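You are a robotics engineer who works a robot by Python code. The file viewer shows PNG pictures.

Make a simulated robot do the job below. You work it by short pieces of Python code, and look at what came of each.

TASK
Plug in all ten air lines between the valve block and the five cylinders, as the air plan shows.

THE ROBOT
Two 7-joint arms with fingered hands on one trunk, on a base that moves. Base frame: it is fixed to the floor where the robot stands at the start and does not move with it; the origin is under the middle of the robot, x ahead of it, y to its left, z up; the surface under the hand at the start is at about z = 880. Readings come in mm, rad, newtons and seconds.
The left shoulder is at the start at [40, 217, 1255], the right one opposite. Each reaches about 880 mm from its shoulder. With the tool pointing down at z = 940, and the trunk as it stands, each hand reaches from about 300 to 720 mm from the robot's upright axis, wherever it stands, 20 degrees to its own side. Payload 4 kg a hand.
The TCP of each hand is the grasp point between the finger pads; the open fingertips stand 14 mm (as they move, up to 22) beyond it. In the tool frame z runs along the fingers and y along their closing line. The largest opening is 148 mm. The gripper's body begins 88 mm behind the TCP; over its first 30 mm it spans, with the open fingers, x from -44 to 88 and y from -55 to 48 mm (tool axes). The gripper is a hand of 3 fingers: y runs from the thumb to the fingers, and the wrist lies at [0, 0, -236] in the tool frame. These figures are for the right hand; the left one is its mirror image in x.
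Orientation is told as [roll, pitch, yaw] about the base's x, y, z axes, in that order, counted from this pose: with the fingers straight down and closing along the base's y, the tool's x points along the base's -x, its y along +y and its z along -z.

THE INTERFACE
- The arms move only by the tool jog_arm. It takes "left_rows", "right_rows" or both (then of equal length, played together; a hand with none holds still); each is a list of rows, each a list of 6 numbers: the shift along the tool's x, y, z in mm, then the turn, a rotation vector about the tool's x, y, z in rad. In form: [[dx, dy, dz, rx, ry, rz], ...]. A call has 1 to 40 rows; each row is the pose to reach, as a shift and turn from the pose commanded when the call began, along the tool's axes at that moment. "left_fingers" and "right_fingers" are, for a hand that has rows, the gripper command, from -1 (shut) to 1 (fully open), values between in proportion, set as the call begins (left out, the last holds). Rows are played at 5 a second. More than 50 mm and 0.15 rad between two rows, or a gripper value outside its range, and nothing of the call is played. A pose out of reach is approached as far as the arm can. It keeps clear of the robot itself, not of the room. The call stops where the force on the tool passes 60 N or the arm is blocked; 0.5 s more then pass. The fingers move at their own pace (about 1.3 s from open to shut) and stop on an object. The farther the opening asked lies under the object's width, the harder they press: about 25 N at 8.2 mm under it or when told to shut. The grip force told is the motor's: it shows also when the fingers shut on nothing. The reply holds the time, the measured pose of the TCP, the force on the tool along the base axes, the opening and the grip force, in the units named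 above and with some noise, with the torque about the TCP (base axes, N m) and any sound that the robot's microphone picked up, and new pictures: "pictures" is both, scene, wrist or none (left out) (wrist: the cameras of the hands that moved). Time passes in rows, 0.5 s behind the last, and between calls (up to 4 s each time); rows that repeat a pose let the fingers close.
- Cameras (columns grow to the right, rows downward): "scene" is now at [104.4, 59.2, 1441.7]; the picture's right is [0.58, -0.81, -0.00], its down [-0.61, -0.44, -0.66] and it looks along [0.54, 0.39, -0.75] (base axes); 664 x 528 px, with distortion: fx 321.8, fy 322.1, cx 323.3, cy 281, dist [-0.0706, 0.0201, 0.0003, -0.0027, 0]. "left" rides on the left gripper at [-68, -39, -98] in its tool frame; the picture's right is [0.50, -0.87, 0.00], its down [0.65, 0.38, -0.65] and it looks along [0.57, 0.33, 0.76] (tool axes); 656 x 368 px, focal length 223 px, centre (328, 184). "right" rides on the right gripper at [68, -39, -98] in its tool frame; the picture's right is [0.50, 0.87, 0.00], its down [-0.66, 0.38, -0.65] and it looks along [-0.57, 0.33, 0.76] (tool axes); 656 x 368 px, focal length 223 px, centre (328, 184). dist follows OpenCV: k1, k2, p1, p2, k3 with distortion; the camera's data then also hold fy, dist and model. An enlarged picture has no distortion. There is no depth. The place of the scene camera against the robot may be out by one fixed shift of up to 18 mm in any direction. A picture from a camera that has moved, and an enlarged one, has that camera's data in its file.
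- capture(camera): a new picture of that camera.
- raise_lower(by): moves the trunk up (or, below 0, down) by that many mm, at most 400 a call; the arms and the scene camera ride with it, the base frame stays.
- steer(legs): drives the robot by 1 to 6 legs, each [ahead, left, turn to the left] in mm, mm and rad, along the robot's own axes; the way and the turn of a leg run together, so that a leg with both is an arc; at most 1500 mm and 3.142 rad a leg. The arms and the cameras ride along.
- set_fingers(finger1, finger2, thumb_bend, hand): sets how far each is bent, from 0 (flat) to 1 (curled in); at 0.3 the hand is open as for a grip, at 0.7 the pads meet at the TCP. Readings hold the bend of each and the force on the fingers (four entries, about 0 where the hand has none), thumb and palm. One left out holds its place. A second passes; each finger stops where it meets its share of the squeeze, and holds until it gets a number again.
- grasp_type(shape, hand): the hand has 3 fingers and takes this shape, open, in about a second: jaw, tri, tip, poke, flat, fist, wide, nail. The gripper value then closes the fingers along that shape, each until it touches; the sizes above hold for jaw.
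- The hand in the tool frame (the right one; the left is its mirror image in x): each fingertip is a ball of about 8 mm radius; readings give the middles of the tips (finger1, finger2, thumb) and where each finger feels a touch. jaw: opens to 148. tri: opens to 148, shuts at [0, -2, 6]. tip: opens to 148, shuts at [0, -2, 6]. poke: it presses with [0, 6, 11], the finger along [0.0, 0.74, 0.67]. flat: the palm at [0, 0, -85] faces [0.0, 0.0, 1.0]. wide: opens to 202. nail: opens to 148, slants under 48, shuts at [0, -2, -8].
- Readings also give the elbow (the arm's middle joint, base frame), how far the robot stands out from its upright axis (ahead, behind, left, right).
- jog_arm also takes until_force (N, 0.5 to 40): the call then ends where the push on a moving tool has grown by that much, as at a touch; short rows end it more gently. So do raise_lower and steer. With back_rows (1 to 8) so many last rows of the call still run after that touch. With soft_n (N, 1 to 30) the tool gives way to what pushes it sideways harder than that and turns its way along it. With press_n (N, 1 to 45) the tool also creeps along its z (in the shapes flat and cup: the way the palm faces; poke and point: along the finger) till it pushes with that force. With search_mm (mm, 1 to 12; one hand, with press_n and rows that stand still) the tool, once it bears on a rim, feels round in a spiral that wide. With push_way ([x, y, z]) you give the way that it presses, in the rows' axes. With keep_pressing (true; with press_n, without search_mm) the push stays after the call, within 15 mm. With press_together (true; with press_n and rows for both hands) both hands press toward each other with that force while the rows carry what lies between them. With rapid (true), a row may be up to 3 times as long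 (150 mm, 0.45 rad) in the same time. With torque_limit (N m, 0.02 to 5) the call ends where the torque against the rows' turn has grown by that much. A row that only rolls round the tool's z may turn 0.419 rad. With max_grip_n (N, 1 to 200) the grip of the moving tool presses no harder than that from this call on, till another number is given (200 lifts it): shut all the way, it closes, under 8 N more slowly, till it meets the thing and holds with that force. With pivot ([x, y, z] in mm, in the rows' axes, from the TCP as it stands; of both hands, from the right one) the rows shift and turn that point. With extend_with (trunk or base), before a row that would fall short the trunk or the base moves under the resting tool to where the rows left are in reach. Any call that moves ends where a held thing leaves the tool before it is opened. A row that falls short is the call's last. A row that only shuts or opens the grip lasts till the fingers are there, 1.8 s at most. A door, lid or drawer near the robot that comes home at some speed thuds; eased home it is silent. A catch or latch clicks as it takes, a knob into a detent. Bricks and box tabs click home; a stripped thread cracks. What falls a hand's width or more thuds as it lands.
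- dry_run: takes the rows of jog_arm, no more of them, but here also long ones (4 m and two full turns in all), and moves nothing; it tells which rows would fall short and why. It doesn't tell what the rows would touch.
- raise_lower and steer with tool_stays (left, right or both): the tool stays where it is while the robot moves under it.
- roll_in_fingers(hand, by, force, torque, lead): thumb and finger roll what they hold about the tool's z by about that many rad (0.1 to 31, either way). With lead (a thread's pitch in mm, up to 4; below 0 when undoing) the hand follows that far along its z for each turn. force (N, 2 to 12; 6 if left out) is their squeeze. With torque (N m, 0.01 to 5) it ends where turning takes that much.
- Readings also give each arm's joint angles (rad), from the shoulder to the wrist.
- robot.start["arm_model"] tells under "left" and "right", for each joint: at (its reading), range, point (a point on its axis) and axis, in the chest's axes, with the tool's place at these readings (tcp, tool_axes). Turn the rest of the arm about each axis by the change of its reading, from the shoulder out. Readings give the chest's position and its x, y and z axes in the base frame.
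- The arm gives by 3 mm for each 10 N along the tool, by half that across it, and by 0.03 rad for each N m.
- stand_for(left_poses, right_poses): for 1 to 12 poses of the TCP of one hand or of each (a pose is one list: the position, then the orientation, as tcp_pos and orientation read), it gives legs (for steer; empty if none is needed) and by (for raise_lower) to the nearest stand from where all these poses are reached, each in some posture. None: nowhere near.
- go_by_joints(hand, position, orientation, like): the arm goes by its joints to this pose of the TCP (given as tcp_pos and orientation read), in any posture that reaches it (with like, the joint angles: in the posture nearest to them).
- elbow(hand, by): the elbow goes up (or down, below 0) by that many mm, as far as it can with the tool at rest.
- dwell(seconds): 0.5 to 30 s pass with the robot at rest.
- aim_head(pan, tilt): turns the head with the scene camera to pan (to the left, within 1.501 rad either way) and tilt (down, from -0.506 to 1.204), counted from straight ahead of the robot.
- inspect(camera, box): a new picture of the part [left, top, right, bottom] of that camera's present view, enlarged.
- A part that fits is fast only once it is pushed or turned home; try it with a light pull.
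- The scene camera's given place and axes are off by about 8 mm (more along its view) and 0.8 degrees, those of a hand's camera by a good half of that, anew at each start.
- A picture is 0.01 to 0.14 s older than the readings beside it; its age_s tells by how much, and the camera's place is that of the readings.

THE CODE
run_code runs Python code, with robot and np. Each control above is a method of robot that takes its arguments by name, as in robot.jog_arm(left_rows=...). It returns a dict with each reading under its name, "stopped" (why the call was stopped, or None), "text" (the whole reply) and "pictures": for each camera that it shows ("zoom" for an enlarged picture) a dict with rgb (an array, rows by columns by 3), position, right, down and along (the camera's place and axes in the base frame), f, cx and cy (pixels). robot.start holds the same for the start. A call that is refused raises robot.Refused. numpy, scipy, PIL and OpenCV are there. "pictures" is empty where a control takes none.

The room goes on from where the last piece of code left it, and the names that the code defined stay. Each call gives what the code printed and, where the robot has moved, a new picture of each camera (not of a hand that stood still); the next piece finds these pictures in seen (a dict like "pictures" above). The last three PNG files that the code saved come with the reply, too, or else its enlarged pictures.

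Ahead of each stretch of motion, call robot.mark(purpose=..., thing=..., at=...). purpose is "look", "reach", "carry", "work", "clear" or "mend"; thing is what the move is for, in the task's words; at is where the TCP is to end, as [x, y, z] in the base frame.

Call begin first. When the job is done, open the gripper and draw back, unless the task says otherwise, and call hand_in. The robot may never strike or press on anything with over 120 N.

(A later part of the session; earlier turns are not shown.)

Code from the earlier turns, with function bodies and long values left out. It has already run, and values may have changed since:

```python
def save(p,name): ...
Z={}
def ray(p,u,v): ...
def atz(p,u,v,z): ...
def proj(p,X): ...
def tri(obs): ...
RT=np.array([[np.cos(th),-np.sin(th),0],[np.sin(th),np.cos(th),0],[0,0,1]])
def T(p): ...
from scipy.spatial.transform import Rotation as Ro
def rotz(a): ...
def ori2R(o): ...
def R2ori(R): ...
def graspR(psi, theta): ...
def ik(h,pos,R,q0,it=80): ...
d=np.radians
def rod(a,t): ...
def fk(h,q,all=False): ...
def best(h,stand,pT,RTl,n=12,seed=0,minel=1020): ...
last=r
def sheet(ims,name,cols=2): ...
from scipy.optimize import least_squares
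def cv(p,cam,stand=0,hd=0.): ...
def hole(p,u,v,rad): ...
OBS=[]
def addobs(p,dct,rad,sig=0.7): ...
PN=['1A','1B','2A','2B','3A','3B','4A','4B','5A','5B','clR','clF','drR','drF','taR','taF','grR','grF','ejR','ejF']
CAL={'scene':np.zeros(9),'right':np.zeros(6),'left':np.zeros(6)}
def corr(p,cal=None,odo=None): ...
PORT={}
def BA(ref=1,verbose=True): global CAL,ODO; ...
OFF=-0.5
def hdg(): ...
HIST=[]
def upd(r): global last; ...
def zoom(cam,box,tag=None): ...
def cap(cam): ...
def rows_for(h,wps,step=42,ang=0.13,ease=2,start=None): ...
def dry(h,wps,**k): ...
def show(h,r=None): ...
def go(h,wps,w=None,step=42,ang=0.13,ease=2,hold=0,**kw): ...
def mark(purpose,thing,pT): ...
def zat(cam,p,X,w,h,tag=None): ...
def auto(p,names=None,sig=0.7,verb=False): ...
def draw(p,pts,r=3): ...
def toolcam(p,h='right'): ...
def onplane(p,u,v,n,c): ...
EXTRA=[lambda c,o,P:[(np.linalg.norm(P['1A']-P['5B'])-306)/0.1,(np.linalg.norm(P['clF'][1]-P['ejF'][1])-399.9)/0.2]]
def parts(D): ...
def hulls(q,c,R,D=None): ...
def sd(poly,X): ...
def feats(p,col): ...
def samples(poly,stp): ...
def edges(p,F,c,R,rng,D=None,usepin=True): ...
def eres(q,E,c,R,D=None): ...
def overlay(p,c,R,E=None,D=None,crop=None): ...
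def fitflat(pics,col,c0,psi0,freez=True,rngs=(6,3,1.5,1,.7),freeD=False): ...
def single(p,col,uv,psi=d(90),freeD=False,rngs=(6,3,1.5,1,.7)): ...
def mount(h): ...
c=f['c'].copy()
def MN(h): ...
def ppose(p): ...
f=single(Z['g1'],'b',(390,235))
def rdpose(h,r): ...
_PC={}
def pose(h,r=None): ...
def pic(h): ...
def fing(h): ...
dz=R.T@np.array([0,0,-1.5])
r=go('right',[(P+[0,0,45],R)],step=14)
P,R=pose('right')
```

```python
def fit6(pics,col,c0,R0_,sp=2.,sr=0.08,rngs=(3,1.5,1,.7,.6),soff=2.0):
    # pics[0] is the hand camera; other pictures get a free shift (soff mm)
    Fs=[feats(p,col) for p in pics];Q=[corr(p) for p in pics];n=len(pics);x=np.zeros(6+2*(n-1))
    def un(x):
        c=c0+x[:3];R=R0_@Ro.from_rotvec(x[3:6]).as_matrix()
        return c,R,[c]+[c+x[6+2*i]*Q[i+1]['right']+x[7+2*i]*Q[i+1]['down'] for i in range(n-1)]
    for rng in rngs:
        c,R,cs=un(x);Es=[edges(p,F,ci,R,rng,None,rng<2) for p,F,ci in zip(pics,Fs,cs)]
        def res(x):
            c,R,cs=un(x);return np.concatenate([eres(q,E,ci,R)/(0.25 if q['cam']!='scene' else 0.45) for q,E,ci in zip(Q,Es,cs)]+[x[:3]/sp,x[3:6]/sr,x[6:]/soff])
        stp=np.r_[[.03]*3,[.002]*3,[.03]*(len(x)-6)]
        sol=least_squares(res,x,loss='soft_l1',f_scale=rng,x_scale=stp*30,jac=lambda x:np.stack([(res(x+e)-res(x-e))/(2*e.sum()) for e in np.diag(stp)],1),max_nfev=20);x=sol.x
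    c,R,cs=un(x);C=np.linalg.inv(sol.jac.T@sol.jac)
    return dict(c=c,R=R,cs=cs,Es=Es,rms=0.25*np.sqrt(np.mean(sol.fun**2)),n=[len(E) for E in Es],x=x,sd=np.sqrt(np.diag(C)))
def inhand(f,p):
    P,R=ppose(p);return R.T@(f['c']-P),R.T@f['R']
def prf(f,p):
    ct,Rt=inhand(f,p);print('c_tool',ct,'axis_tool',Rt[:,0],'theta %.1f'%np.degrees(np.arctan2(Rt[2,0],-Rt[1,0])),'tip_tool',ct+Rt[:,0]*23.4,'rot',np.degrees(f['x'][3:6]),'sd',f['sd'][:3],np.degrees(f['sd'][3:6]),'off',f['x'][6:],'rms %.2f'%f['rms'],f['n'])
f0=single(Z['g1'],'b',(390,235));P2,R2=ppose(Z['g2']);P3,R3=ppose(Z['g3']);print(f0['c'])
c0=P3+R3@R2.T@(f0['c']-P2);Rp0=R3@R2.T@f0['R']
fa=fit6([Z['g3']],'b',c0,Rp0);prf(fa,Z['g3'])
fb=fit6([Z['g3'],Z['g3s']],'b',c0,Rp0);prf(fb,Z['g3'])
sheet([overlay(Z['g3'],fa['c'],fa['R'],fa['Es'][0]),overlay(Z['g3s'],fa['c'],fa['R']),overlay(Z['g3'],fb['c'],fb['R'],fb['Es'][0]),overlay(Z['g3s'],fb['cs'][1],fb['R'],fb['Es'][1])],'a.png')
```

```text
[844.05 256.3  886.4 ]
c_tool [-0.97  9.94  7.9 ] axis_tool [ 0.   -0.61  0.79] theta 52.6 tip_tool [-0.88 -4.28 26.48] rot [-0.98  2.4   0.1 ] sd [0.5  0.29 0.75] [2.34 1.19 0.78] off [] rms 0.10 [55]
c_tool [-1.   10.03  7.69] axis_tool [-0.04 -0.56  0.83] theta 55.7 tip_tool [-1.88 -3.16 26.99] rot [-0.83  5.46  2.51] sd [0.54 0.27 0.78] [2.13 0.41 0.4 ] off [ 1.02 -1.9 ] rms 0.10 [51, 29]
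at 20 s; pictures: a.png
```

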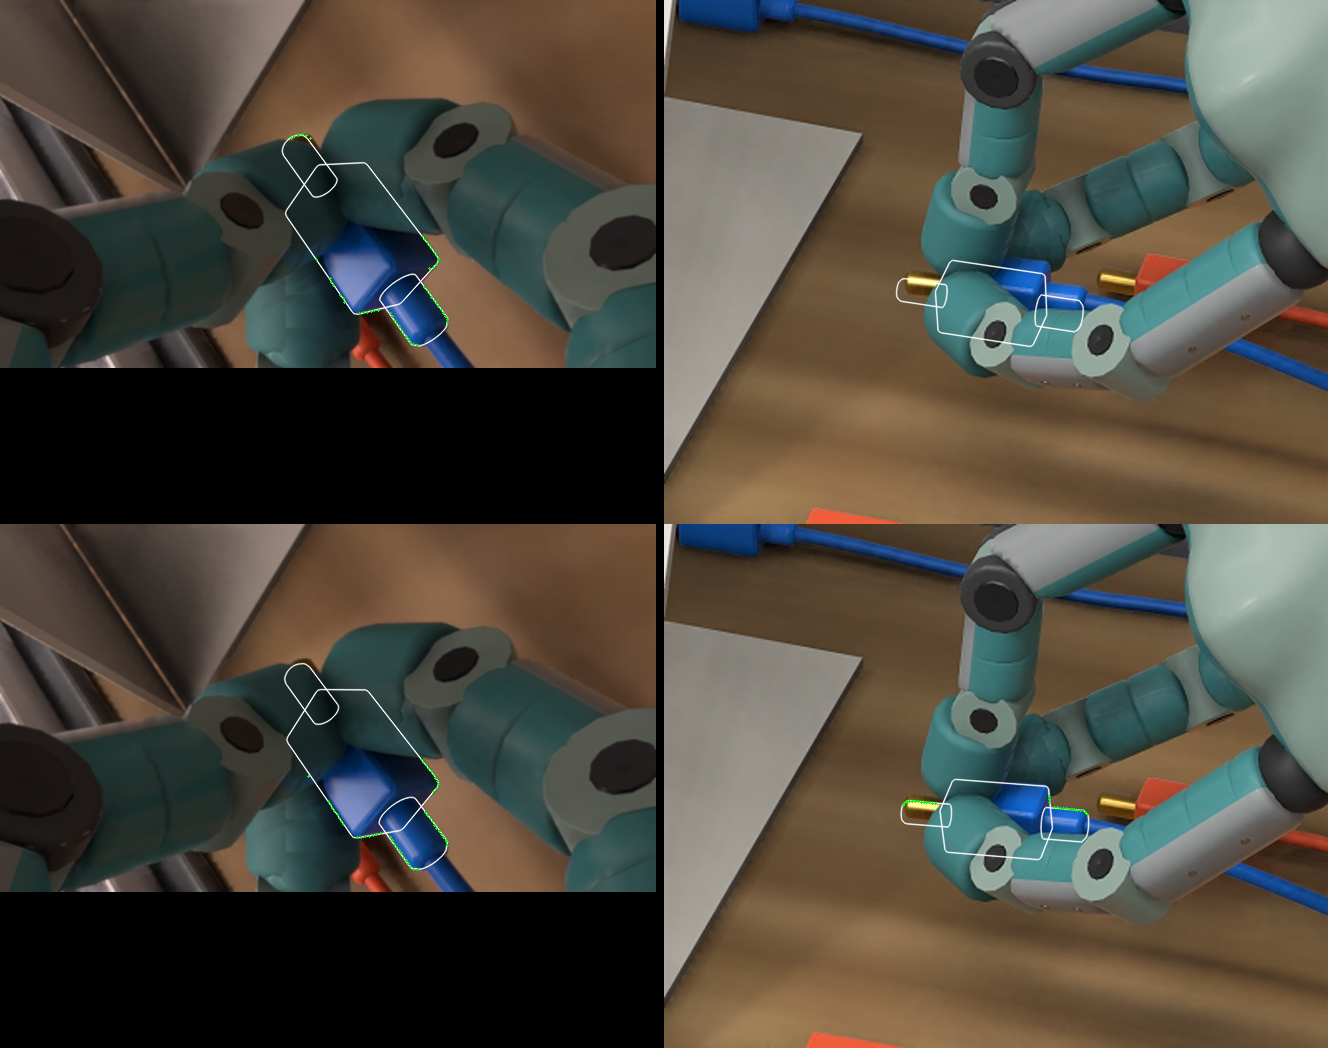

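```python
IH={'right':inhand(fa,Z['g3'])}
def ins_pose(h,port,psi,above):
    ct,Rt=IH[h];a=np.array([0,0,-1.]);u=np.array([np.cos(psi),np.sin(psi),0]);Rp=np.stack([a,np.cross(u,a),u],1)
    R=Rp@Rt.T;X=PORT[port] if isinstance(port,str) else np.array(port)
    return X+[0,0,above]-R@(ct+23.4*Rt[:,0]),R
def simq(h,wps,q0=None,verbose=True):
    # rough own check of the joint path
    C=RT.T@np.array(last['chest axes']).T;c=T(last['chest position']);q=np.array(q0 if q0 is not None else last[h+'_joint angles']);P0,R0_=pose(h)
    for row in rows_for(h,wps):
        q,ok=ik(h,C.T@(P0+R0_@np.array(row[:3])-c),C.T@R0_@Ro.from_rotvec(row[3:]).as_matrix(),q,30)
        if verbose: print(ok,q,(C@fk(h,q,True)[2][3]+c).round())
    return q
Wa=([790,235,990],graspR(d(45),d(25)));Wb=([725,255,1010],graspR(d(-15),d(-10)));Wc=ins_pose('right','3A',d(-62),28)
print(Wc[0]);dry('right',[Wa,Wb,Wc]);dry('right',[Wa,Wb,Wc,ins_pose('right','3A',d(-62),-12)]);q=simq('right',[Wa,Wb,Wc])
```

```text
[ 682.61  299.37 1003.9 ]
26 every row is in reach
right fingertips at the last pose, as now bent (base frame): [[573.0, 461.0, 1003.0], [589.0, 476.0, 1004.0], [585.0, 462.0, 1001.0]]
27 every row is in reach
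right fingertips at the last pose, as now bent (base frame): [[573.0, 461.0, 963.0], [589.0, 476.0, 964.0], [585.0, 462.0, 961.0]]
True [ 1.24  1.11 -1.61  1.04 -0.88  0.76 -1.38] [ 642. -103. 1196.]
True [ 1.32  1.15 -1.71  1.16 -0.98  0.67 -1.13] [ 644. -114. 1211.]
True [ 1.49  1.18 -1.89  1.31 -1.19  0.58 -0.72] [ 645. -122. 1235.]
True [ 1.65  1.18 -2.07  1.42 -1.45  0.56 -0.31] [ 645. -122. 1257.]
True [ 1.78  1.16 -2.19  1.5  -1.68  0.62  0.03] [ 646. -118. 1276.]
True [ 1.86  1.13 -2.26  1.55 -1.84  0.72  0.27] [ 646. -110. 1290.]
True [ 1.91  1.09 -2.29  1.59 -1.94  0.84  0.44] [ 646.  -98. 1302.]
True [ 1.94  1.04 -2.31  1.6  -1.98  0.96  0.55] [ 646.  -82. 1312.]
True [ 1.94  1.01 -2.31  1.57 -1.93  1.03  0.61] [ 645.  -72. 1317.]
True [ 1.95  0.99 -2.3   1.54 -1.87  1.1   0.65] [ 645.  -62. 1321.]
True [ 1.94  0.96 -2.29  1.5  -1.81  1.17  0.7 ] [ 644.  -52. 1324.]
True [ 1.94  0.93 -2.28  1.46 -1.76  1.23  0.74] [ 643.  -41. 1326.]
True [ 1.93  0.9  -2.27  1.41 -1.7   1.29  0.78] [ 642.  -31. 1326.]
True [ 1.92  0.88 -2.26  1.36 -1.64  1.35  0.81] [ 641.  -22. 1326.]
True [ 1.9   0.85 -2.25  1.3  -1.59  1.4   0.85] [ 640.  -12. 1325.]
True [ 1.89  0.83 -2.24  1.24 -1.54  1.46  0.89] [ 639.   -4. 1322.]
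True [ 1.87  0.81 -2.23  1.19 -1.49  1.51  0.93] [ 638.    4. 1319.]
True [ 1.85  0.82 -2.2   1.17 -1.44  1.51  1.  ] [ 640.    0. 1314.]
True [ 1.83  0.86 -2.17  1.2  -1.4   1.47  1.11] [ 643.  -11. 1309.]
True [ 1.81  0.9  -2.13  1.22 -1.35  1.42  1.22] [ 645.  -23. 1303.]
True [ 1.79  0.93 -2.1   1.26 -1.31  1.36  1.33] [ 647.  -34. 1296.]
True [ 1.77  0.97 -2.06  1.3  -1.27  1.28  1.46] [ 648.  -46. 1290.]
True [ 1.74  1.   -2.03  1.35 -1.23  1.19  1.58] [ 649.  -58. 1283.]
True [ 1.72  1.03 -2.01  1.4  -1.19  1.09  1.72] [ 650.  -69. 1277.]
True [ 1.7   1.05 -1.99  1.43 -1.17  1.01  1.81] [ 650.  -75. 1272.]
True [ 1.69  1.06 -1.99  1.45 -1.16  0.98  1.86] [ 650.  -78. 1270.]
at 20 s; pictures: scene
```

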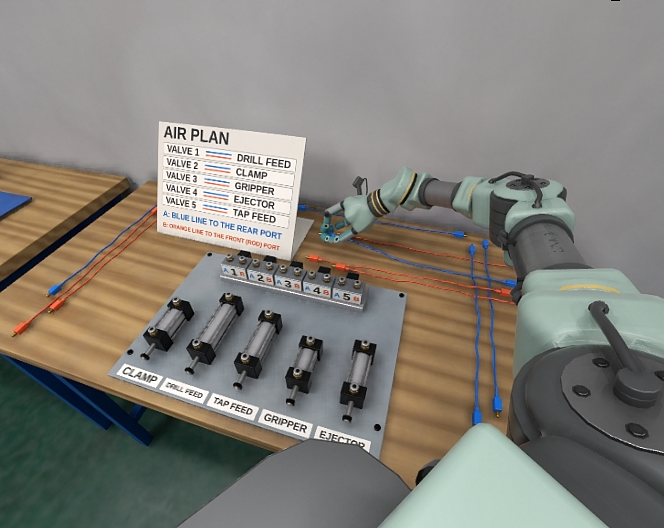

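```python
r=go('right',[Wa,Wb,Wc]);fing('right')
P,R=pose('right');print(P-Wc[0])
pr=pic('right');ps=cap('scene')
zoom('right',[275,115,385,215],'i1');zat('right',pr,PORT['3A'],150,84,'i1p');zat('scene',ps,PORT['3A']+[0,0,25],70,56,'i1s')
ct,Rt=IH['right'];fa=fit6([Z['i1']],'b',P+R@ct,R@Rt);prf(fa,Z['i1'])
sheet([overlay(Z['i1'],fa['c'],fa['R'],fa['Es'][0]),draw(Z['i1p'],{n:proj(corr(Z['i1p']),PORT[n])[0] for n in PN[:10]}),draw(overlay(Z['i1s'],fa['c'],fa['R']),{n:proj(corr(Z['i1s']),PORT[n])[0] for n in PN[:10]}),Z['i1s']],'a.png')
```

```text
stop stopped in row 26 (right hand): the held thing left the tool; the commanded pose is now the measured one t 25.7 p [ 681.21  300.1  1006.1 ] z [-0.27  0.54 -0.79] F [ 0.16 -0.56 -0.2 ] w 0.1 9.6 q [ 1.59  1.1  -1.79  1.46 -1.3   1.08  1.89] el [ 647.  -85. 1250.] ch 1252.1 {}
tips [[11.3, -3.1, 6.3], [-9.5, 2.0, 6.7], [-0.4, 0.7, 3.0]] bend [0.69, 0.69, 0.71] ff [0.1, 0.1, 0.0, 0.0, 0.0, 0.0] touch None
[-1.4   0.72  2.2 ]
c_tool [-0.81 10.03  7.95] axis_tool [-0.01 -0.61  0.79] theta 52.1 tip_tool [-1.   -4.35 26.41] rot [-0.14 -0.51  0.65] sd [1.26 1.94 0.72] [4.59 4.38 4.19] off [] rms 0.17 [3]
at 26 s; pictures: scene, right, a.png
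```

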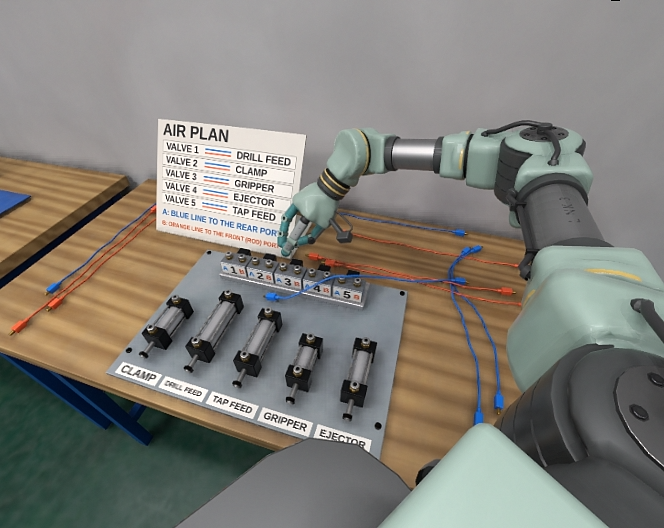

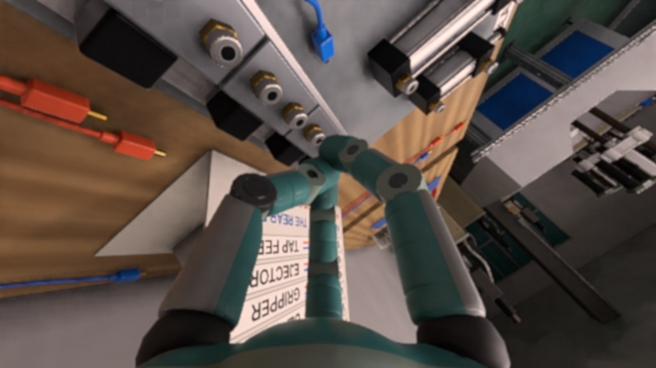

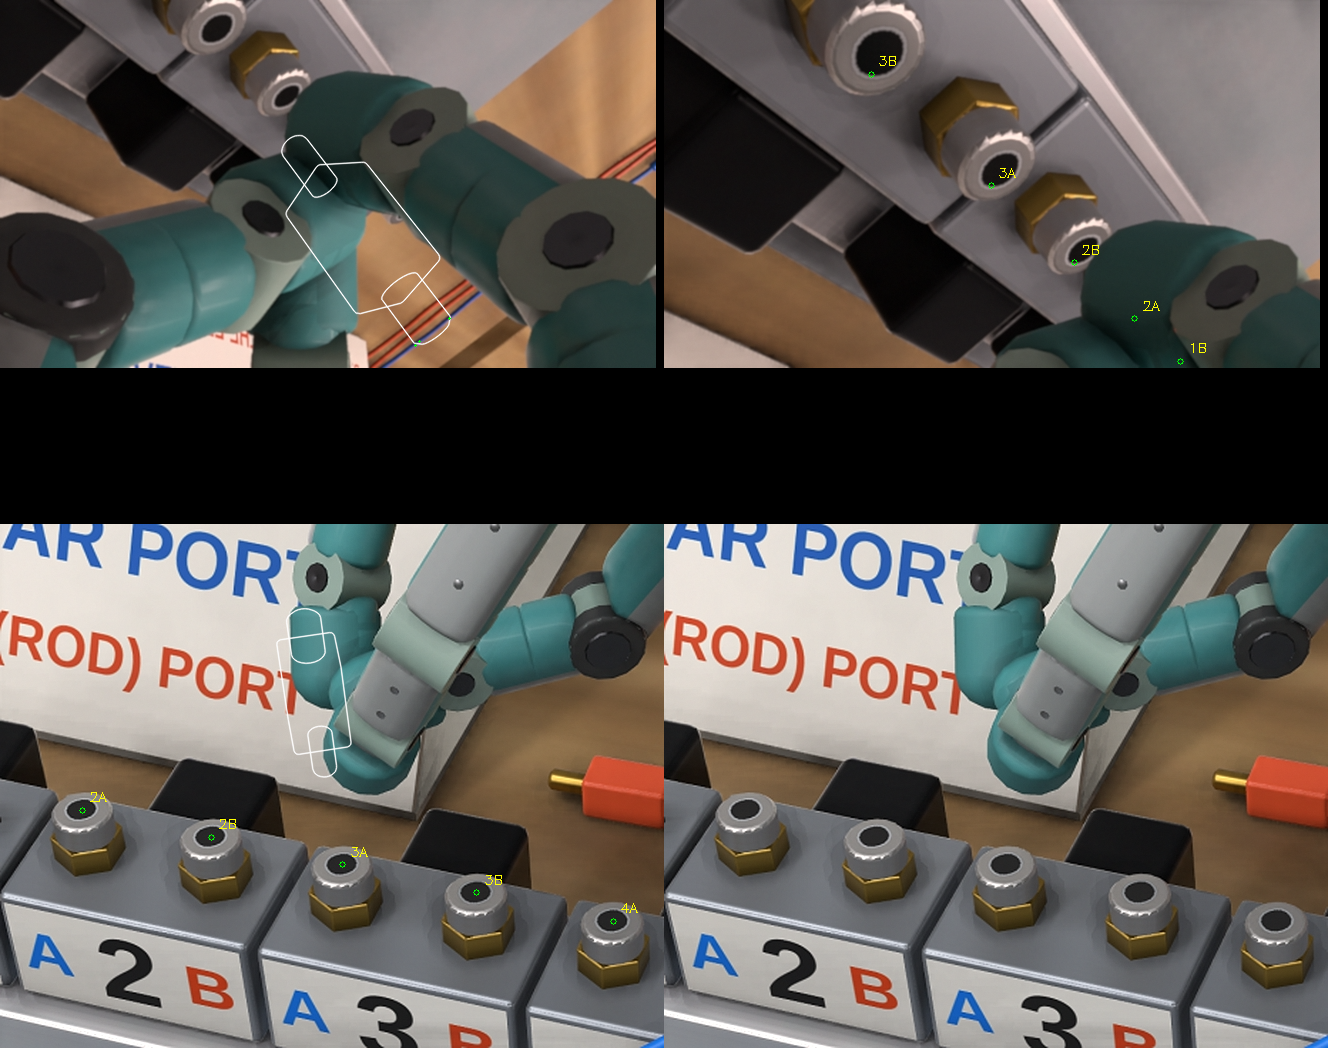

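```python
addobs(Z['i1p'],{'3B':(216,50),'3A':(336,171),'2B':(418,251)},16,1.0)
zat('right',pr,PORT['drR'],130,73,'i1q');print(auto(Z['i1q'],['drR','clR'],verb=True))
for n,uv in auto(Z['i1s']).items(): OBS.append((Z['i1s'],n,*uv,1.0))
zoom('scene',[250,235,420,335],'m1');zoom('scene',[400,215,530,318],'m2');zoom('scene',[420,300,540,440],'m3')
sheet([Z['m1'],Z['m2'],Z['m3'],Z['i1q']],'a.png')
```

```text
bad 2B (418, 251) 435.6573327005221 262.78025628856193 25.897469571161718
drR [328.  183.3 338.8 168.9  10.7  12. ] True
clR [476.4 287.5 486.6 277.8   6.6   7. ] True
{'drR': (np.float64(338.8340707964602), np.float64(168.9269911504425)), 'clR': (np.float64(486.62745098039215), np.float64(277.83006535947715))}
at 26 s; pictures: a.png
```

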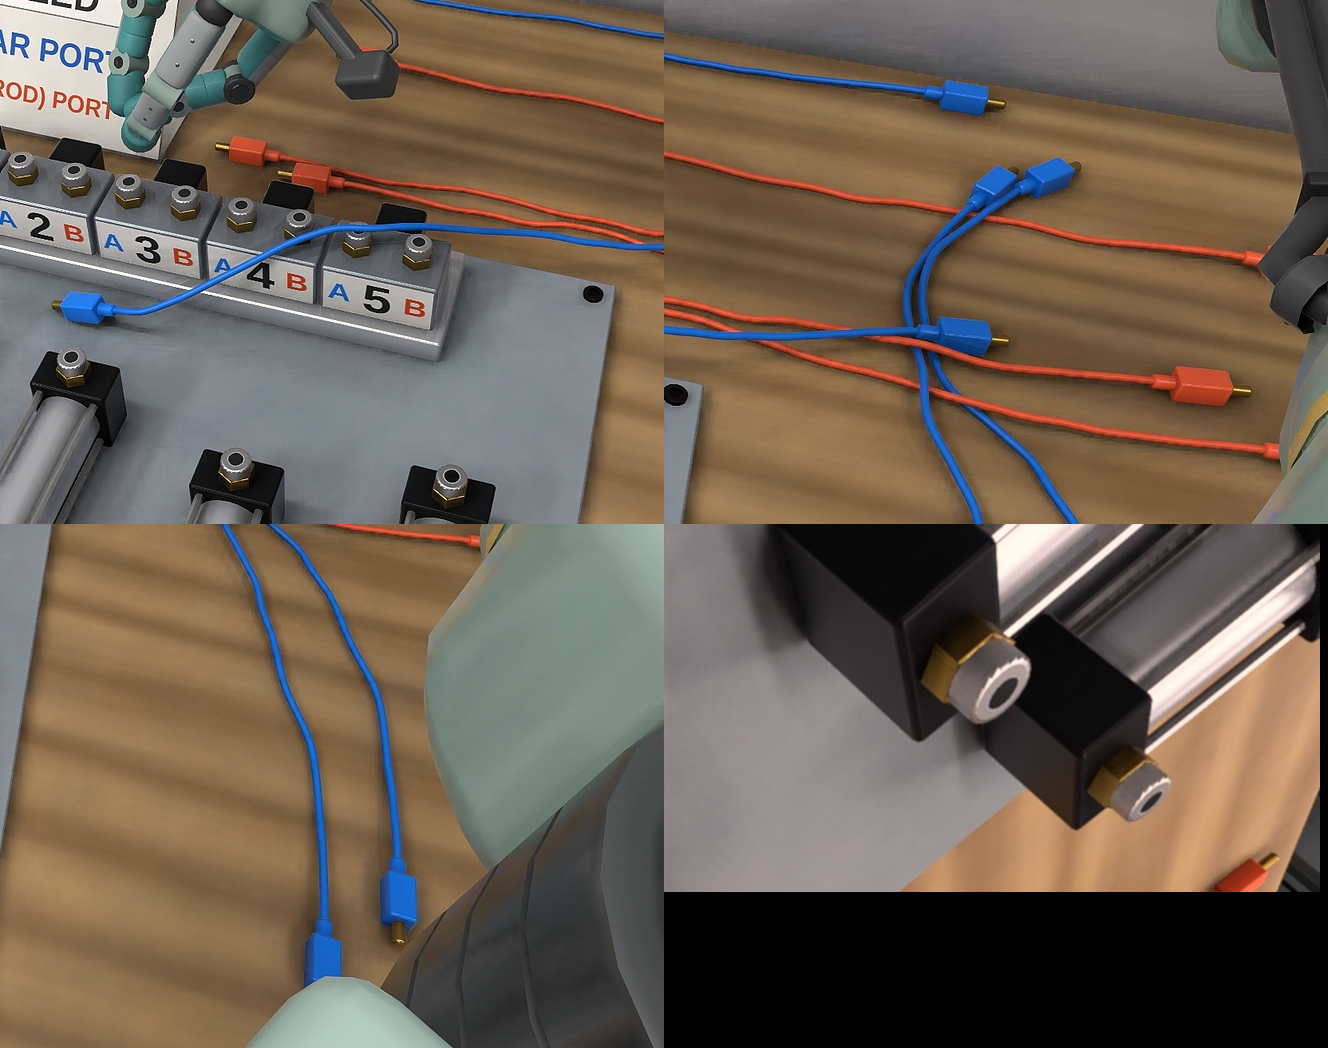

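```python
OBS.append((Z['i1q'],'drR',338.8,168.9,1.0));OBS.append((Z['i1q'],'clR',486.6,277.8,1.0))
sol=BA()
f=single(Z['m2'],'b',(303,337),d(-90));print(f['c'],np.degrees(f['psi']),f['rms']);cb=f['c'];pb=f['psi']
print('dropped',atz(corr(Z['m1']),82,307,892),atz(corr(Z['m1']),55,304,892))
for uv in[(260,340),(300,356),(340,368)]: print('o2 cable',atz(corr(Z['m2']),*uv,882))
PINCH=np.array([0,7.5,5.5])
def grasp_pose(c,psi,theta,da=-3,up=3.2):
    R=graspR(psi,theta);return c+da*rotz(psi)[:,0]+[0,0,up]-R@PINCH,R
G=grasp_pose(cb,pb,d(50));a=rotz(pb)[:,0]
Wm=([760,120,1030],graspR(d(-75),d(0)));Wh=(G[0]+[0,0,22]-8*a,G[1])
dry('right',[Wm,Wh,G]);q=simq('right',[Wm,Wh],verbose=False);print(q)
```

```text
rms 0.5215513494082691 max 2.2645694542321566
scene [-0.06  0.31  0.9 ] [ 3.33 -3.76  4.98  0.07  0.03 -2.02] sd [0.1  0.1  0.08] [1.5  4.11 4.29 0.85 1.32 5.85]
right [-0.22  0.29  0.05] [-0.01 -0.87 -8.71] sd [0.08 0.06 0.06] [0.32 0.43 0.81]
left [ 0. -0.  0.] [-0. -0. -0.] sd [0.4 0.4 0.4] [4. 4. 4.]
{1: (array([0., 0.]), 0.0), 0: (array([-0.06,  0.76]), 0.01)}
1A [678.77 447.31 952.59] [0.28 0.41 0.49]
1B [678.18 413.24 952.59] [0.21 0.38 0.49]
2A [677.59 379.2  952.59] [0.18 0.38 0.49]
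2B [676.98 345.2  952.59] [0.18 0.38 0.49]
3A [676.36 311.23 952.6 ] [0.19 0.39 0.49]
3B [675.77 277.28 952.6 ] [0.21 0.39 0.49]
4A [675.19 243.34 952.6 ] [0.24 0.4  0.49]
4B [674.63 209.38 952.6 ] [0.28 0.41 0.49]
5A [674.09 175.4  952.6 ] [0.32 0.41 0.49]
5B [673.55 141.41 952.6 ] [0.39 0.41 0.49]
clR [531.07 496.05 945.88] [0.42 0.53 0.67]
clF [451.72 497.92 945.83] [0.47 0.48 0.67]
drR [574.36 395.4  945.82] [0.33 0.5  0.66]
drF [449.98 397.77 945.81] [0.4  0.47 0.67]
taR [552.91 296.11 945.8 ] [0.44 0.42 0.67]
taF [448.37 297.89 945.82] [0.42 0.43 0.67]
grR [516.51 197.02 945.83] [0.44 0.46 0.67]
grF [446.67 198.22 945.84] [0.47 0.46 0.68]
ejR [534.81  96.88 945.85] [0.69 0.53 0.69]
ejF [445.12  98.12 945.85] [0.65 0.48 0.69]
o2L [790.26 275.86 886.2 ] [0.36 0.47 0.3 ]
b2L [842.16 255.36 886.24] [0.35 0.53 0.24]
o3L [776.21 200.26 886.27] [0.45 0.6  0.3 ]
[799.83 -89.63 886.4 ] -82.64600114453411 0.20796451005866035
dropped [627.71 327.96 892.  ] [625.62 344.1  892.  ]
o2 cable [797.31 -73.43 882.  ]
o2 cable [791.3  -92.29 882.  ]
o2 cable [ 788.18 -110.87  882.  ]
15 every row is in reach
right fingertips at the last pose, as now bent (base frame): [[791.0, 107.0, 897.0], [809.0, 118.0, 893.0], [799.0, 117.0, 896.0]]
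[ 1.72  1.01 -2.54  1.31 -2.27  1.89  2.09]
at 26 s; pictures: scene
```

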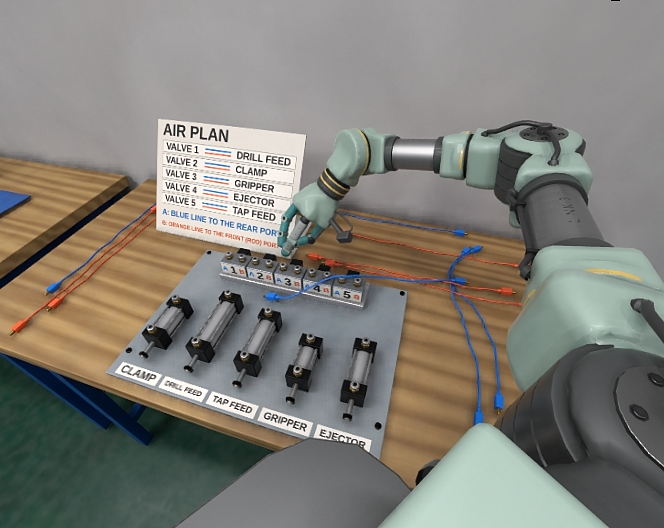

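```python
mark('mend','blue air line, its other plug',G[0])
r=go('right',[Wm,Wh],w=30);fing('right')
pr=pic('right');ps=cap('scene')
zoom('right',[280,110,410,220],'h1');zat('scene',ps,cb,70,56,'h1s')
f=fitflat([Z['h1']],'b',cb,pb,freez=False);print(f['c'],np.degrees(f['psi']),f['rms'],f['n'])
f6=fit6([Z['h1']],'b',f['c'],f['R'],sp=1.5,sr=.2);print(f6['c'],np.degrees(f6['x'][3:6]),f6['rms'])
sheet([overlay(Z['h1'],f['c'],f['R'],f['Es'][0]),Z['h1s']],'a.png')
```

```text
stop None t 29.3 p [801.91 -82.01 918.73] z [ 0.1  -0.76 -0.64] F [ 0.34 -0.29 -0.1 ] w 29.5 0.1 q [ 1.64  1.07 -2.37  1.31 -2.44  2.01  2.01] el [ 643.  -87. 1244.] ch 1251.7 {}
tips [[20.1, 11.0, 6.4], [-19.7, 11.8, 5.7], [0.4, -22.9, 6.1]] bend [0.62, 0.62, 0.62] ff [0.1, 0.0, 0.1, 0.1, 0.0, 0.1] touch None
[801.81 -90.42 886.4 ] -82.84167565411738 0.23915116479988918 [62]
[803.45 -91.69 884.1 ] [1.79 3.41 2.32] 0.13737280803954838
at 29 s; pictures: scene, right, a.png
```

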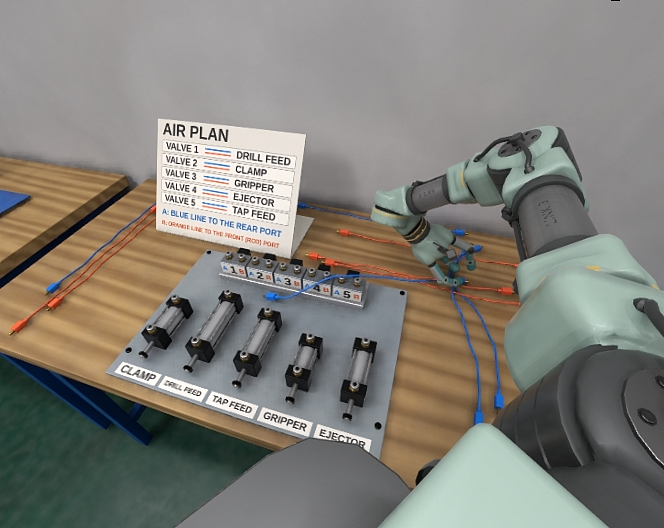

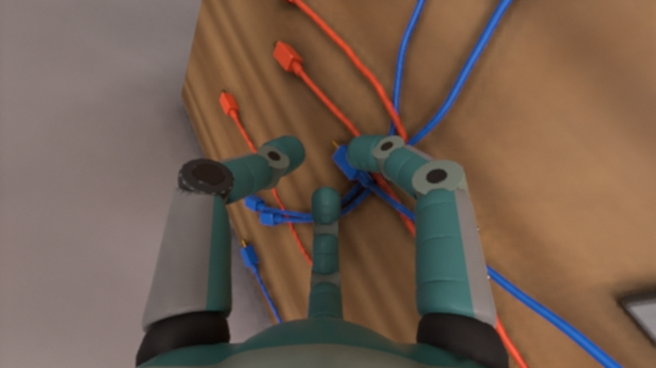

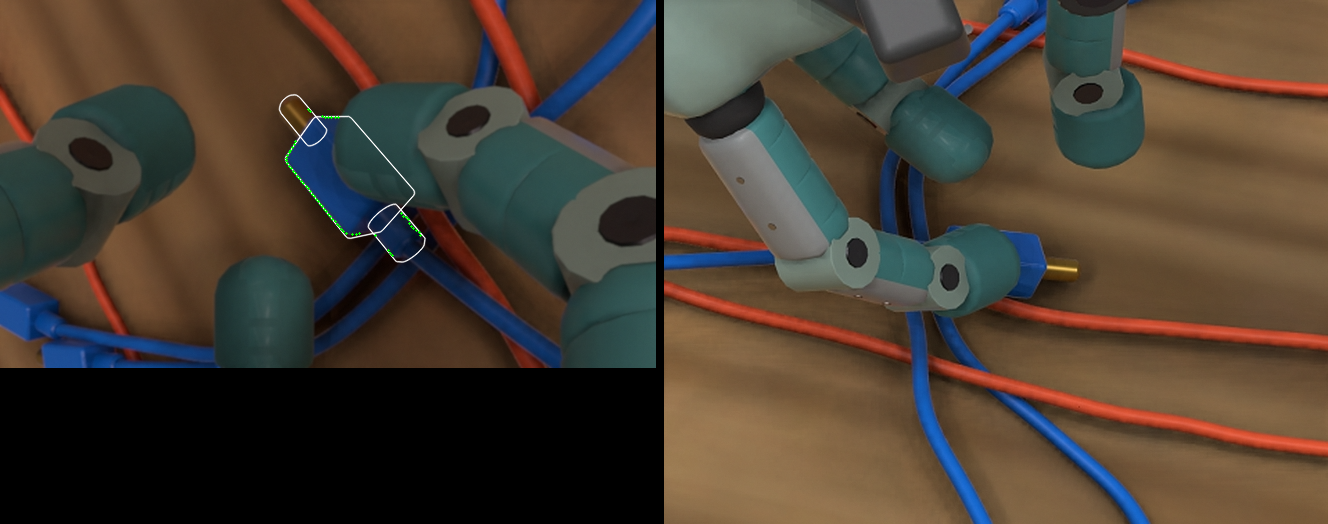

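```python
cb=f['c']+[.3,0,0];pb=d(-82)
G=grasp_pose(cb,pb,d(46),da=-2)
# tips open (y=11.3,z=6) touch the table when their middles are 9.6 above it
zt=880+9.6-(G[1]@np.array([0,11.0,6.0]))[2];print(G[0],zt)
Pg=np.r_[G[0][:2],zt]
r=go('right',[(Pg+[0,0,4],G[1]),(Pg+[0,0,-2.5],G[1])],w=28,step=4,ease=0,until_force=4);fing('right')
zoom('right',[280,110,410,220],'h2');zat('scene',cap('scene'),cb,70,56,'h2s')
```

```text
[802.   -89.69 898.81] 901.6806880264792
stop None t 31.0 p [800.78 -87.33 902.31] z [ 0.1  -0.72 -0.69] F [ 0.92 -0.03  1.7 ] w 28.1 0.0 q [ 1.6   1.11 -2.31  1.32 -2.42  1.93  2.04] el [ 647.  -99. 1240.] ch 1251.2 {}
tips [[19.7, 10.3, 5.0], [-19.6, 11.4, 6.1], [-0.2, -22.3, 6.3]] bend [0.63, 0.62, 0.63] ff [0.0, 0.0, 0.0, 0.1, 0.1, 0.0] touch None
at 31 s; pictures: scene, right, 095_zoom.png, 097_zoom.png
```

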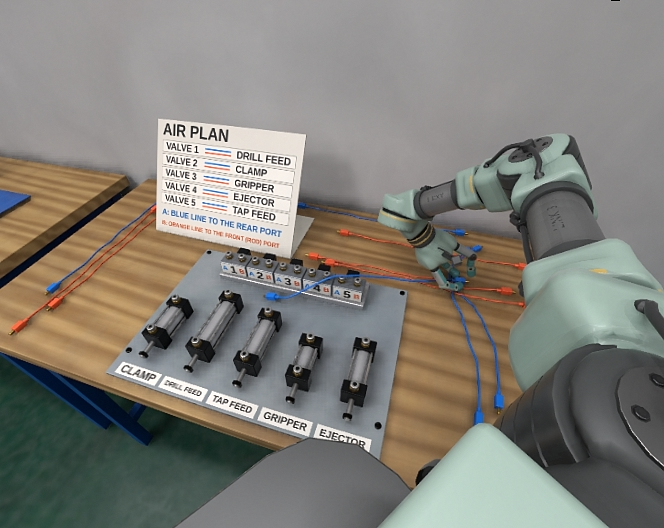

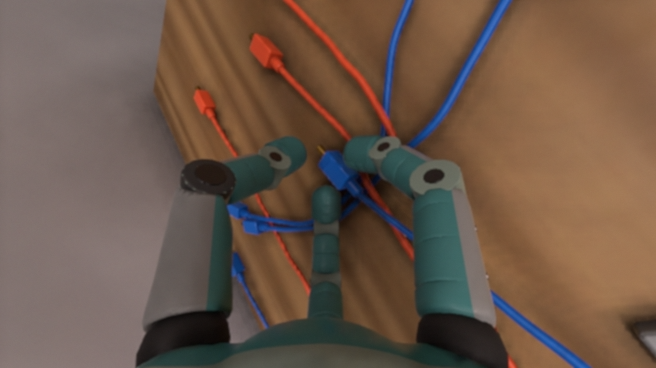

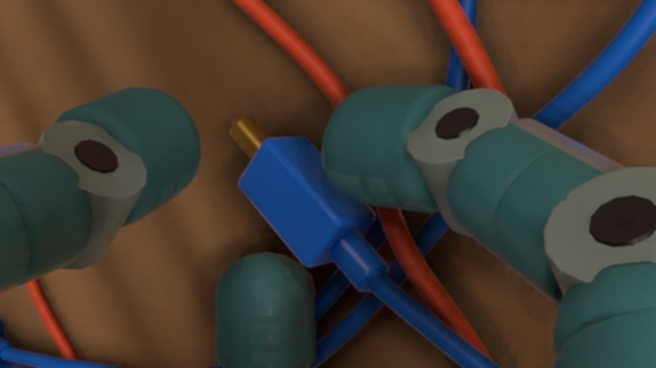

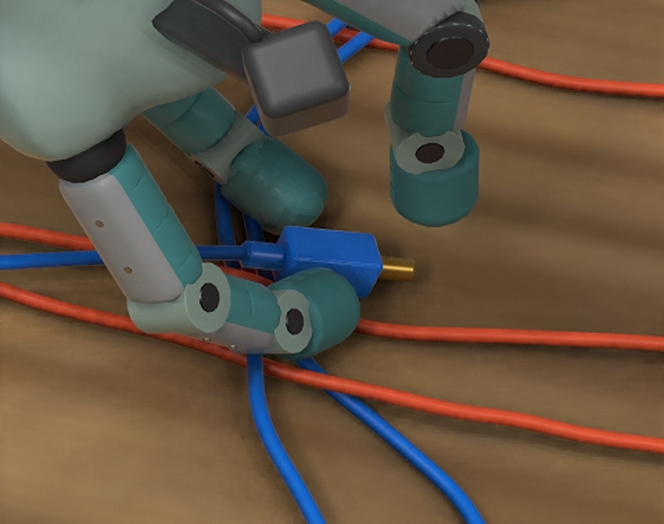

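```python
P,R=pose('right')
r=go('right',[(P+[1.0,-1.5,-3.5],R)],step=4,ease=0,until_force=7);fing('right')
r=upd(robot.jog_arm(right_rows=[[0,0,0,0,0,0]]*2,right_fingers=-1+2*13/148));show('right');fing('right')
zoom('right',[275,115,385,215],'h3');zat('scene',cap('scene'),cb,70,56,'h3s')
P,R=pose('right');fa=fit6([Z['h3']],'b',cb,rotz(pb),sp=2,sr=.12);prf(fa,Z['h3']);print(fa['c'])
sheet([overlay(Z['h3'],fa['c'],fa['R'],fa['Es'][0]),Z['h3s']],'a.png')
```

```text
stop None t 31.8 p [801.77 -86.56 900.09] z [ 0.1  -0.71 -0.69] F [-0.25  3.79  8.2 ] w 27.2 0.0 q [ 1.59  1.11 -2.31  1.32 -2.41  1.92  2.04] el [ 643.  -99. 1235.] ch 1252.4 {}
tips [[18.7, 8.1, 5.0], [-18.3, 9.2, 6.6], [-0.2, -22.3, 6.3]] bend [0.64, 0.62, 0.63] ff [0.0, 0.0, 0.1, 0.0, 0.0, 0.1] touch None
stop None t 33.5 p [801.17 -89.75 897.79] z [ 0.1  -0.72 -0.69] F [-0.11  0.75  0.3 ] w 13.0 3.1 q [ 1.59  1.12 -2.31  1.32 -2.41  1.92  2.04] el [ 642. -101. 1234.] ch 1250.9 {}
tips [[12.6, 3.0, 4.8], [-12.3, 4.2, 4.5], [0.1, -8.4, 2.5]] bend [0.68, 0.68, 0.67] ff [4.9, 5.1, 0.0, 0.0, 0.7, 0.0] touch [[7.2, 2.6, 4.8], [-6.5, 4.5, 4.5], [-0.2, -2.8, 6.9]]
c_tool [ 0.06  6.05 10.52] axis_tool [ 0.02 -0.66  0.75] theta 48.6 tip_tool [ 0.62 -9.44 28.06] rot [33.    1.77 -1.68] sd [0.68 0.36 1.01] [3.34 1.96 0.65] off [] rms 0.25 [28]
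[801.61 -93.18 886.16]
at 34 s; pictures: scene, right, a.png
```

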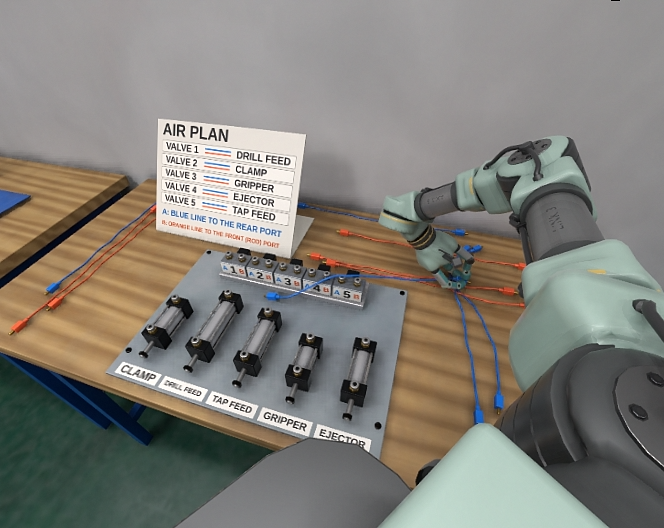

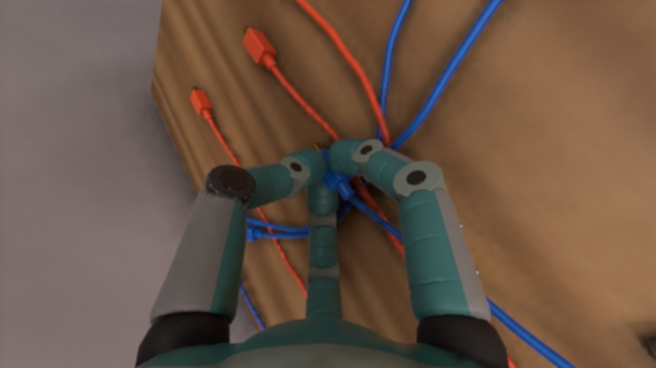

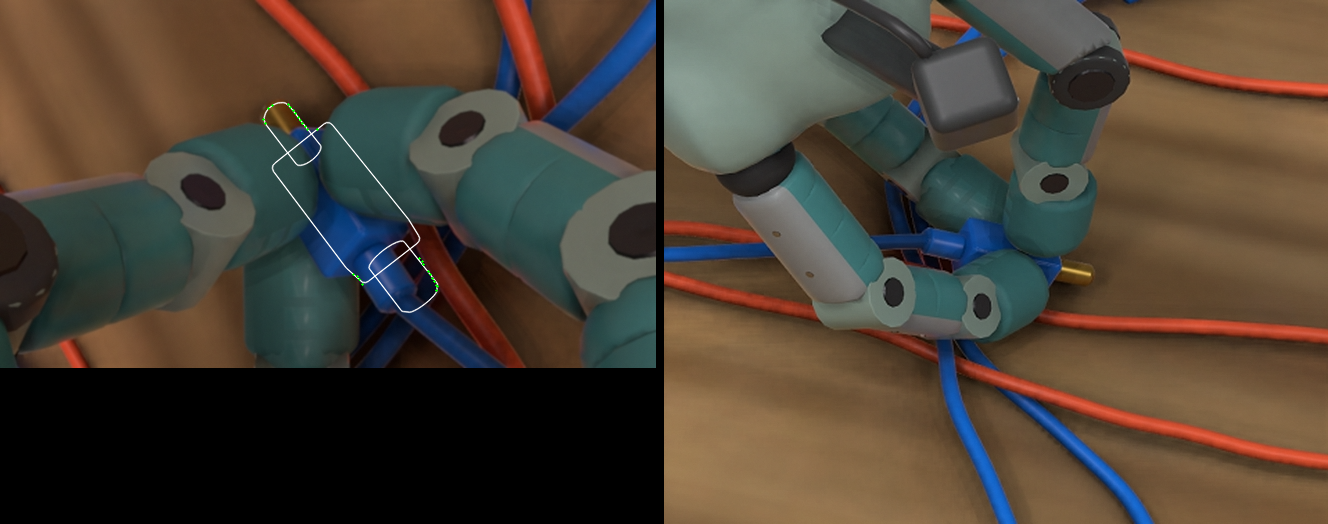

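```python
mark('mend','blue air line, lift it off the valve block',[700,-150,1100])
P,R=pose('right')
r=go('right',[(P+[0,0,50],R)],step=16);fing('right')
zoom('right',[275,115,385,215],'h4');P,R=pose('right');zat('scene',cap('scene'),P,60,48,'h4s')
```

```text
stop stopped in row 2 (right hand): the held thing left the tool; the commanded pose is now the measured one t 34.4 p [801.28 -90.72 898.3 ] z [ 0.1  -0.72 -0.69] F [-0.19  0.05  3.9 ] w 13.5 0.1 q [ 1.59  1.12 -2.31  1.32 -2.42  1.92  2.04] el [ 644. -102. 1235.] ch 1250.7 {}
tips [[13.5, 5.0, 6.6], [-13.6, 7.1, 6.4], [-0.1, -14.5, 5.9]] bend [0.67, 0.66, 0.67] ff [0.9, 0.7, 0.1, 0.0, 0.0, 0.0] touch [[6.0, 5.9, 6.0], [-6.8, 7.0, 6.2], None]
at 35 s; pictures: scene, 109_zoom.png, 111_zoom.png
```

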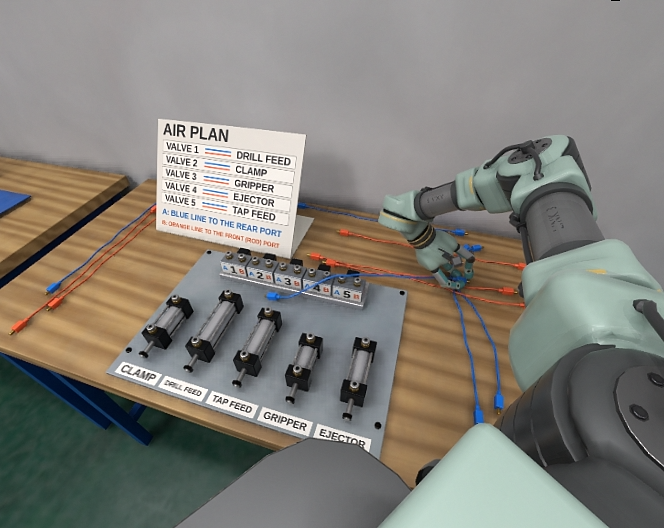

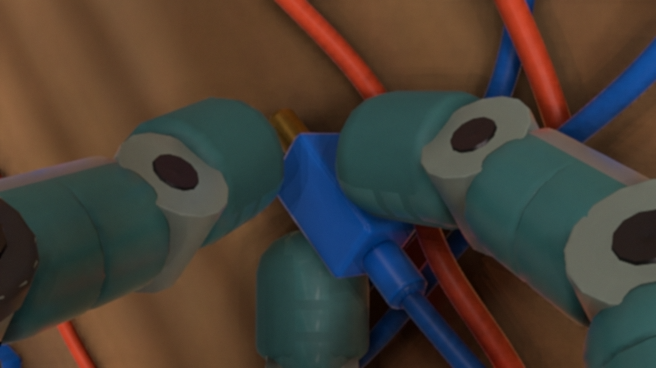

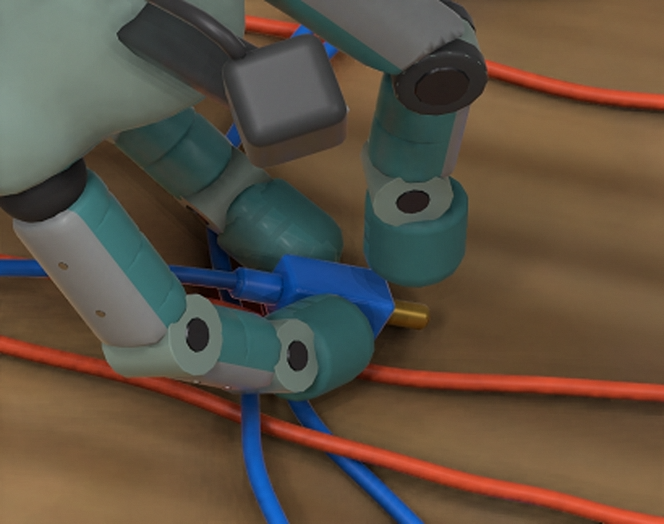

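```python
r=upd(robot.set_fingers(finger1=0.71,finger2=0.71,hand='right'));show('right');fing('right');print(r['text'].splitlines()[-3:])
zoom('right',[275,115,385,215],'h5');P,R=pose('right');zat('scene',cap('scene'),P,60,48,'h5s')
```

```text
stop None t 36.2 p [801.23 -90.42 897.76] z [ 0.1  -0.72 -0.69] F [-0.62  0.78  2.8 ] w 6.2 5.2 q [ 1.59  1.12 -2.31  1.32 -2.42  1.92  2.04] el [ 644. -102. 1235.] ch 1250.7 {}
tips [[12.0, 3.1, 8.2], [-13.4, 5.6, 8.3], [-0.1, -14.5, 5.9]] bend [0.67, 0.66, 0.67] ff [4.9, 4.8, 0.0, 0.0, 0.0, 0.1] touch [[5.6, 3.1, 8.3], [-6.8, 4.1, 8.3], None]
['chest position: [71.2, 55.3, 1250.7]', 'chest axes: [[0.3575, 0.9339, -0.003], [-0.9339, 0.3575, 0.0], [0.0011, 0.0028, 1.0]]', 'head pan, tilt: [-0.658, 0.799]']
at 36 s; pictures: scene, right, 115_zoom.png, 117_zoom.png
```

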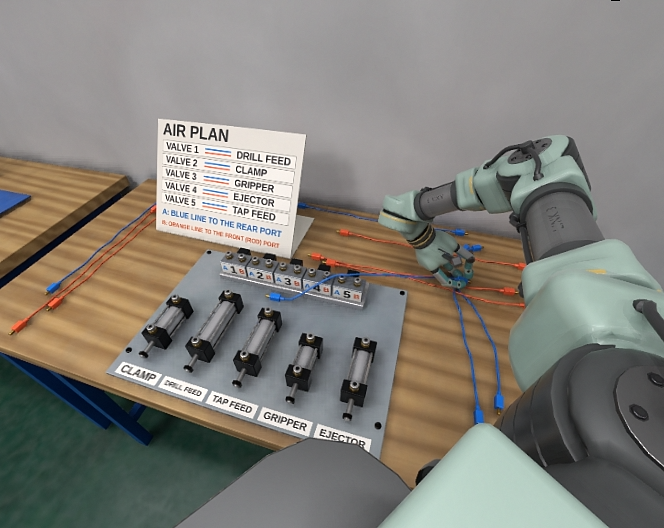

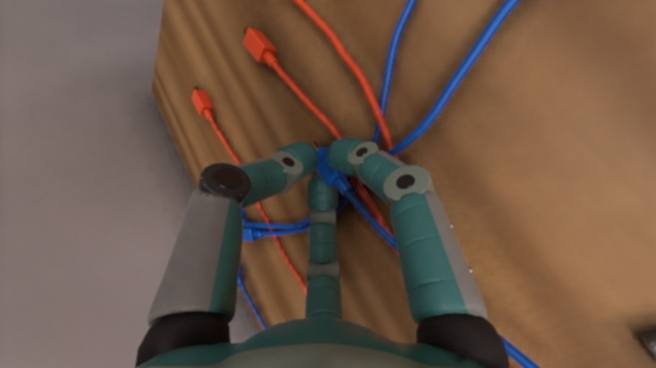

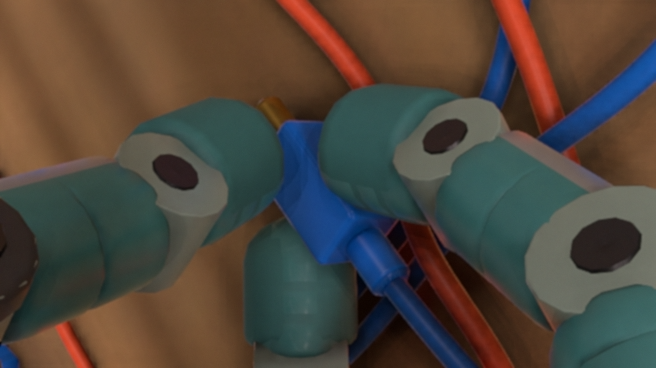

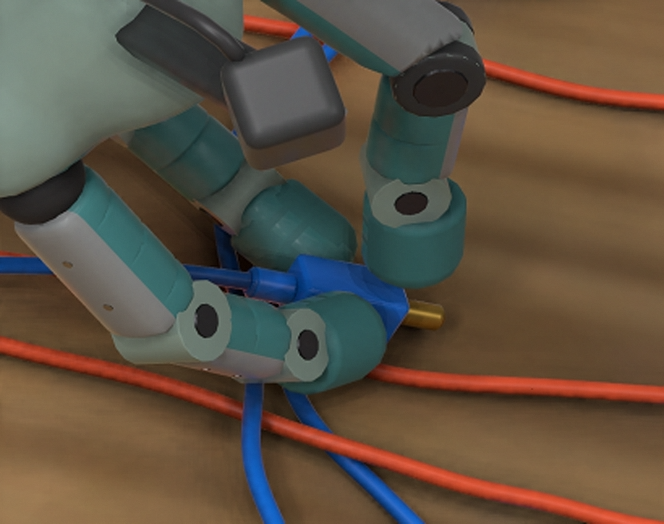

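```python
P,R=pose('right')
r=go('right',[(P+[0,0,60],R)],step=16);fing('right')
zoom('right',[275,115,385,215],'h6');P,R=pose('right');zat('scene',cap('scene'),P,60,48,'h6s')
```

```text
stop None t 37.9 p [801.89 -89.75 959.28] z [ 0.1  -0.72 -0.69] F [0.74 0.84 0.1 ] w 7.6 5.5 q [ 1.84  1.18 -2.4   1.43 -2.52  2.12  1.9 ] el [ 642. -125. 1266.] ch 1244.4 {}
tips [[10.8, 5.5, 8.0], [-13.4, 5.6, 8.3], [-0.1, -14.5, 5.9]] bend [0.67, 0.66, 0.67] ff [4.9, 5.0, 0.0, 0.1, 0.0, 0.1] touch [[5.9, 5.2, 8.1], [-7.0, 5.1, 8.3], None]
at 38 s; pictures: scene, right, 121_zoom.png, 123_zoom.png
```

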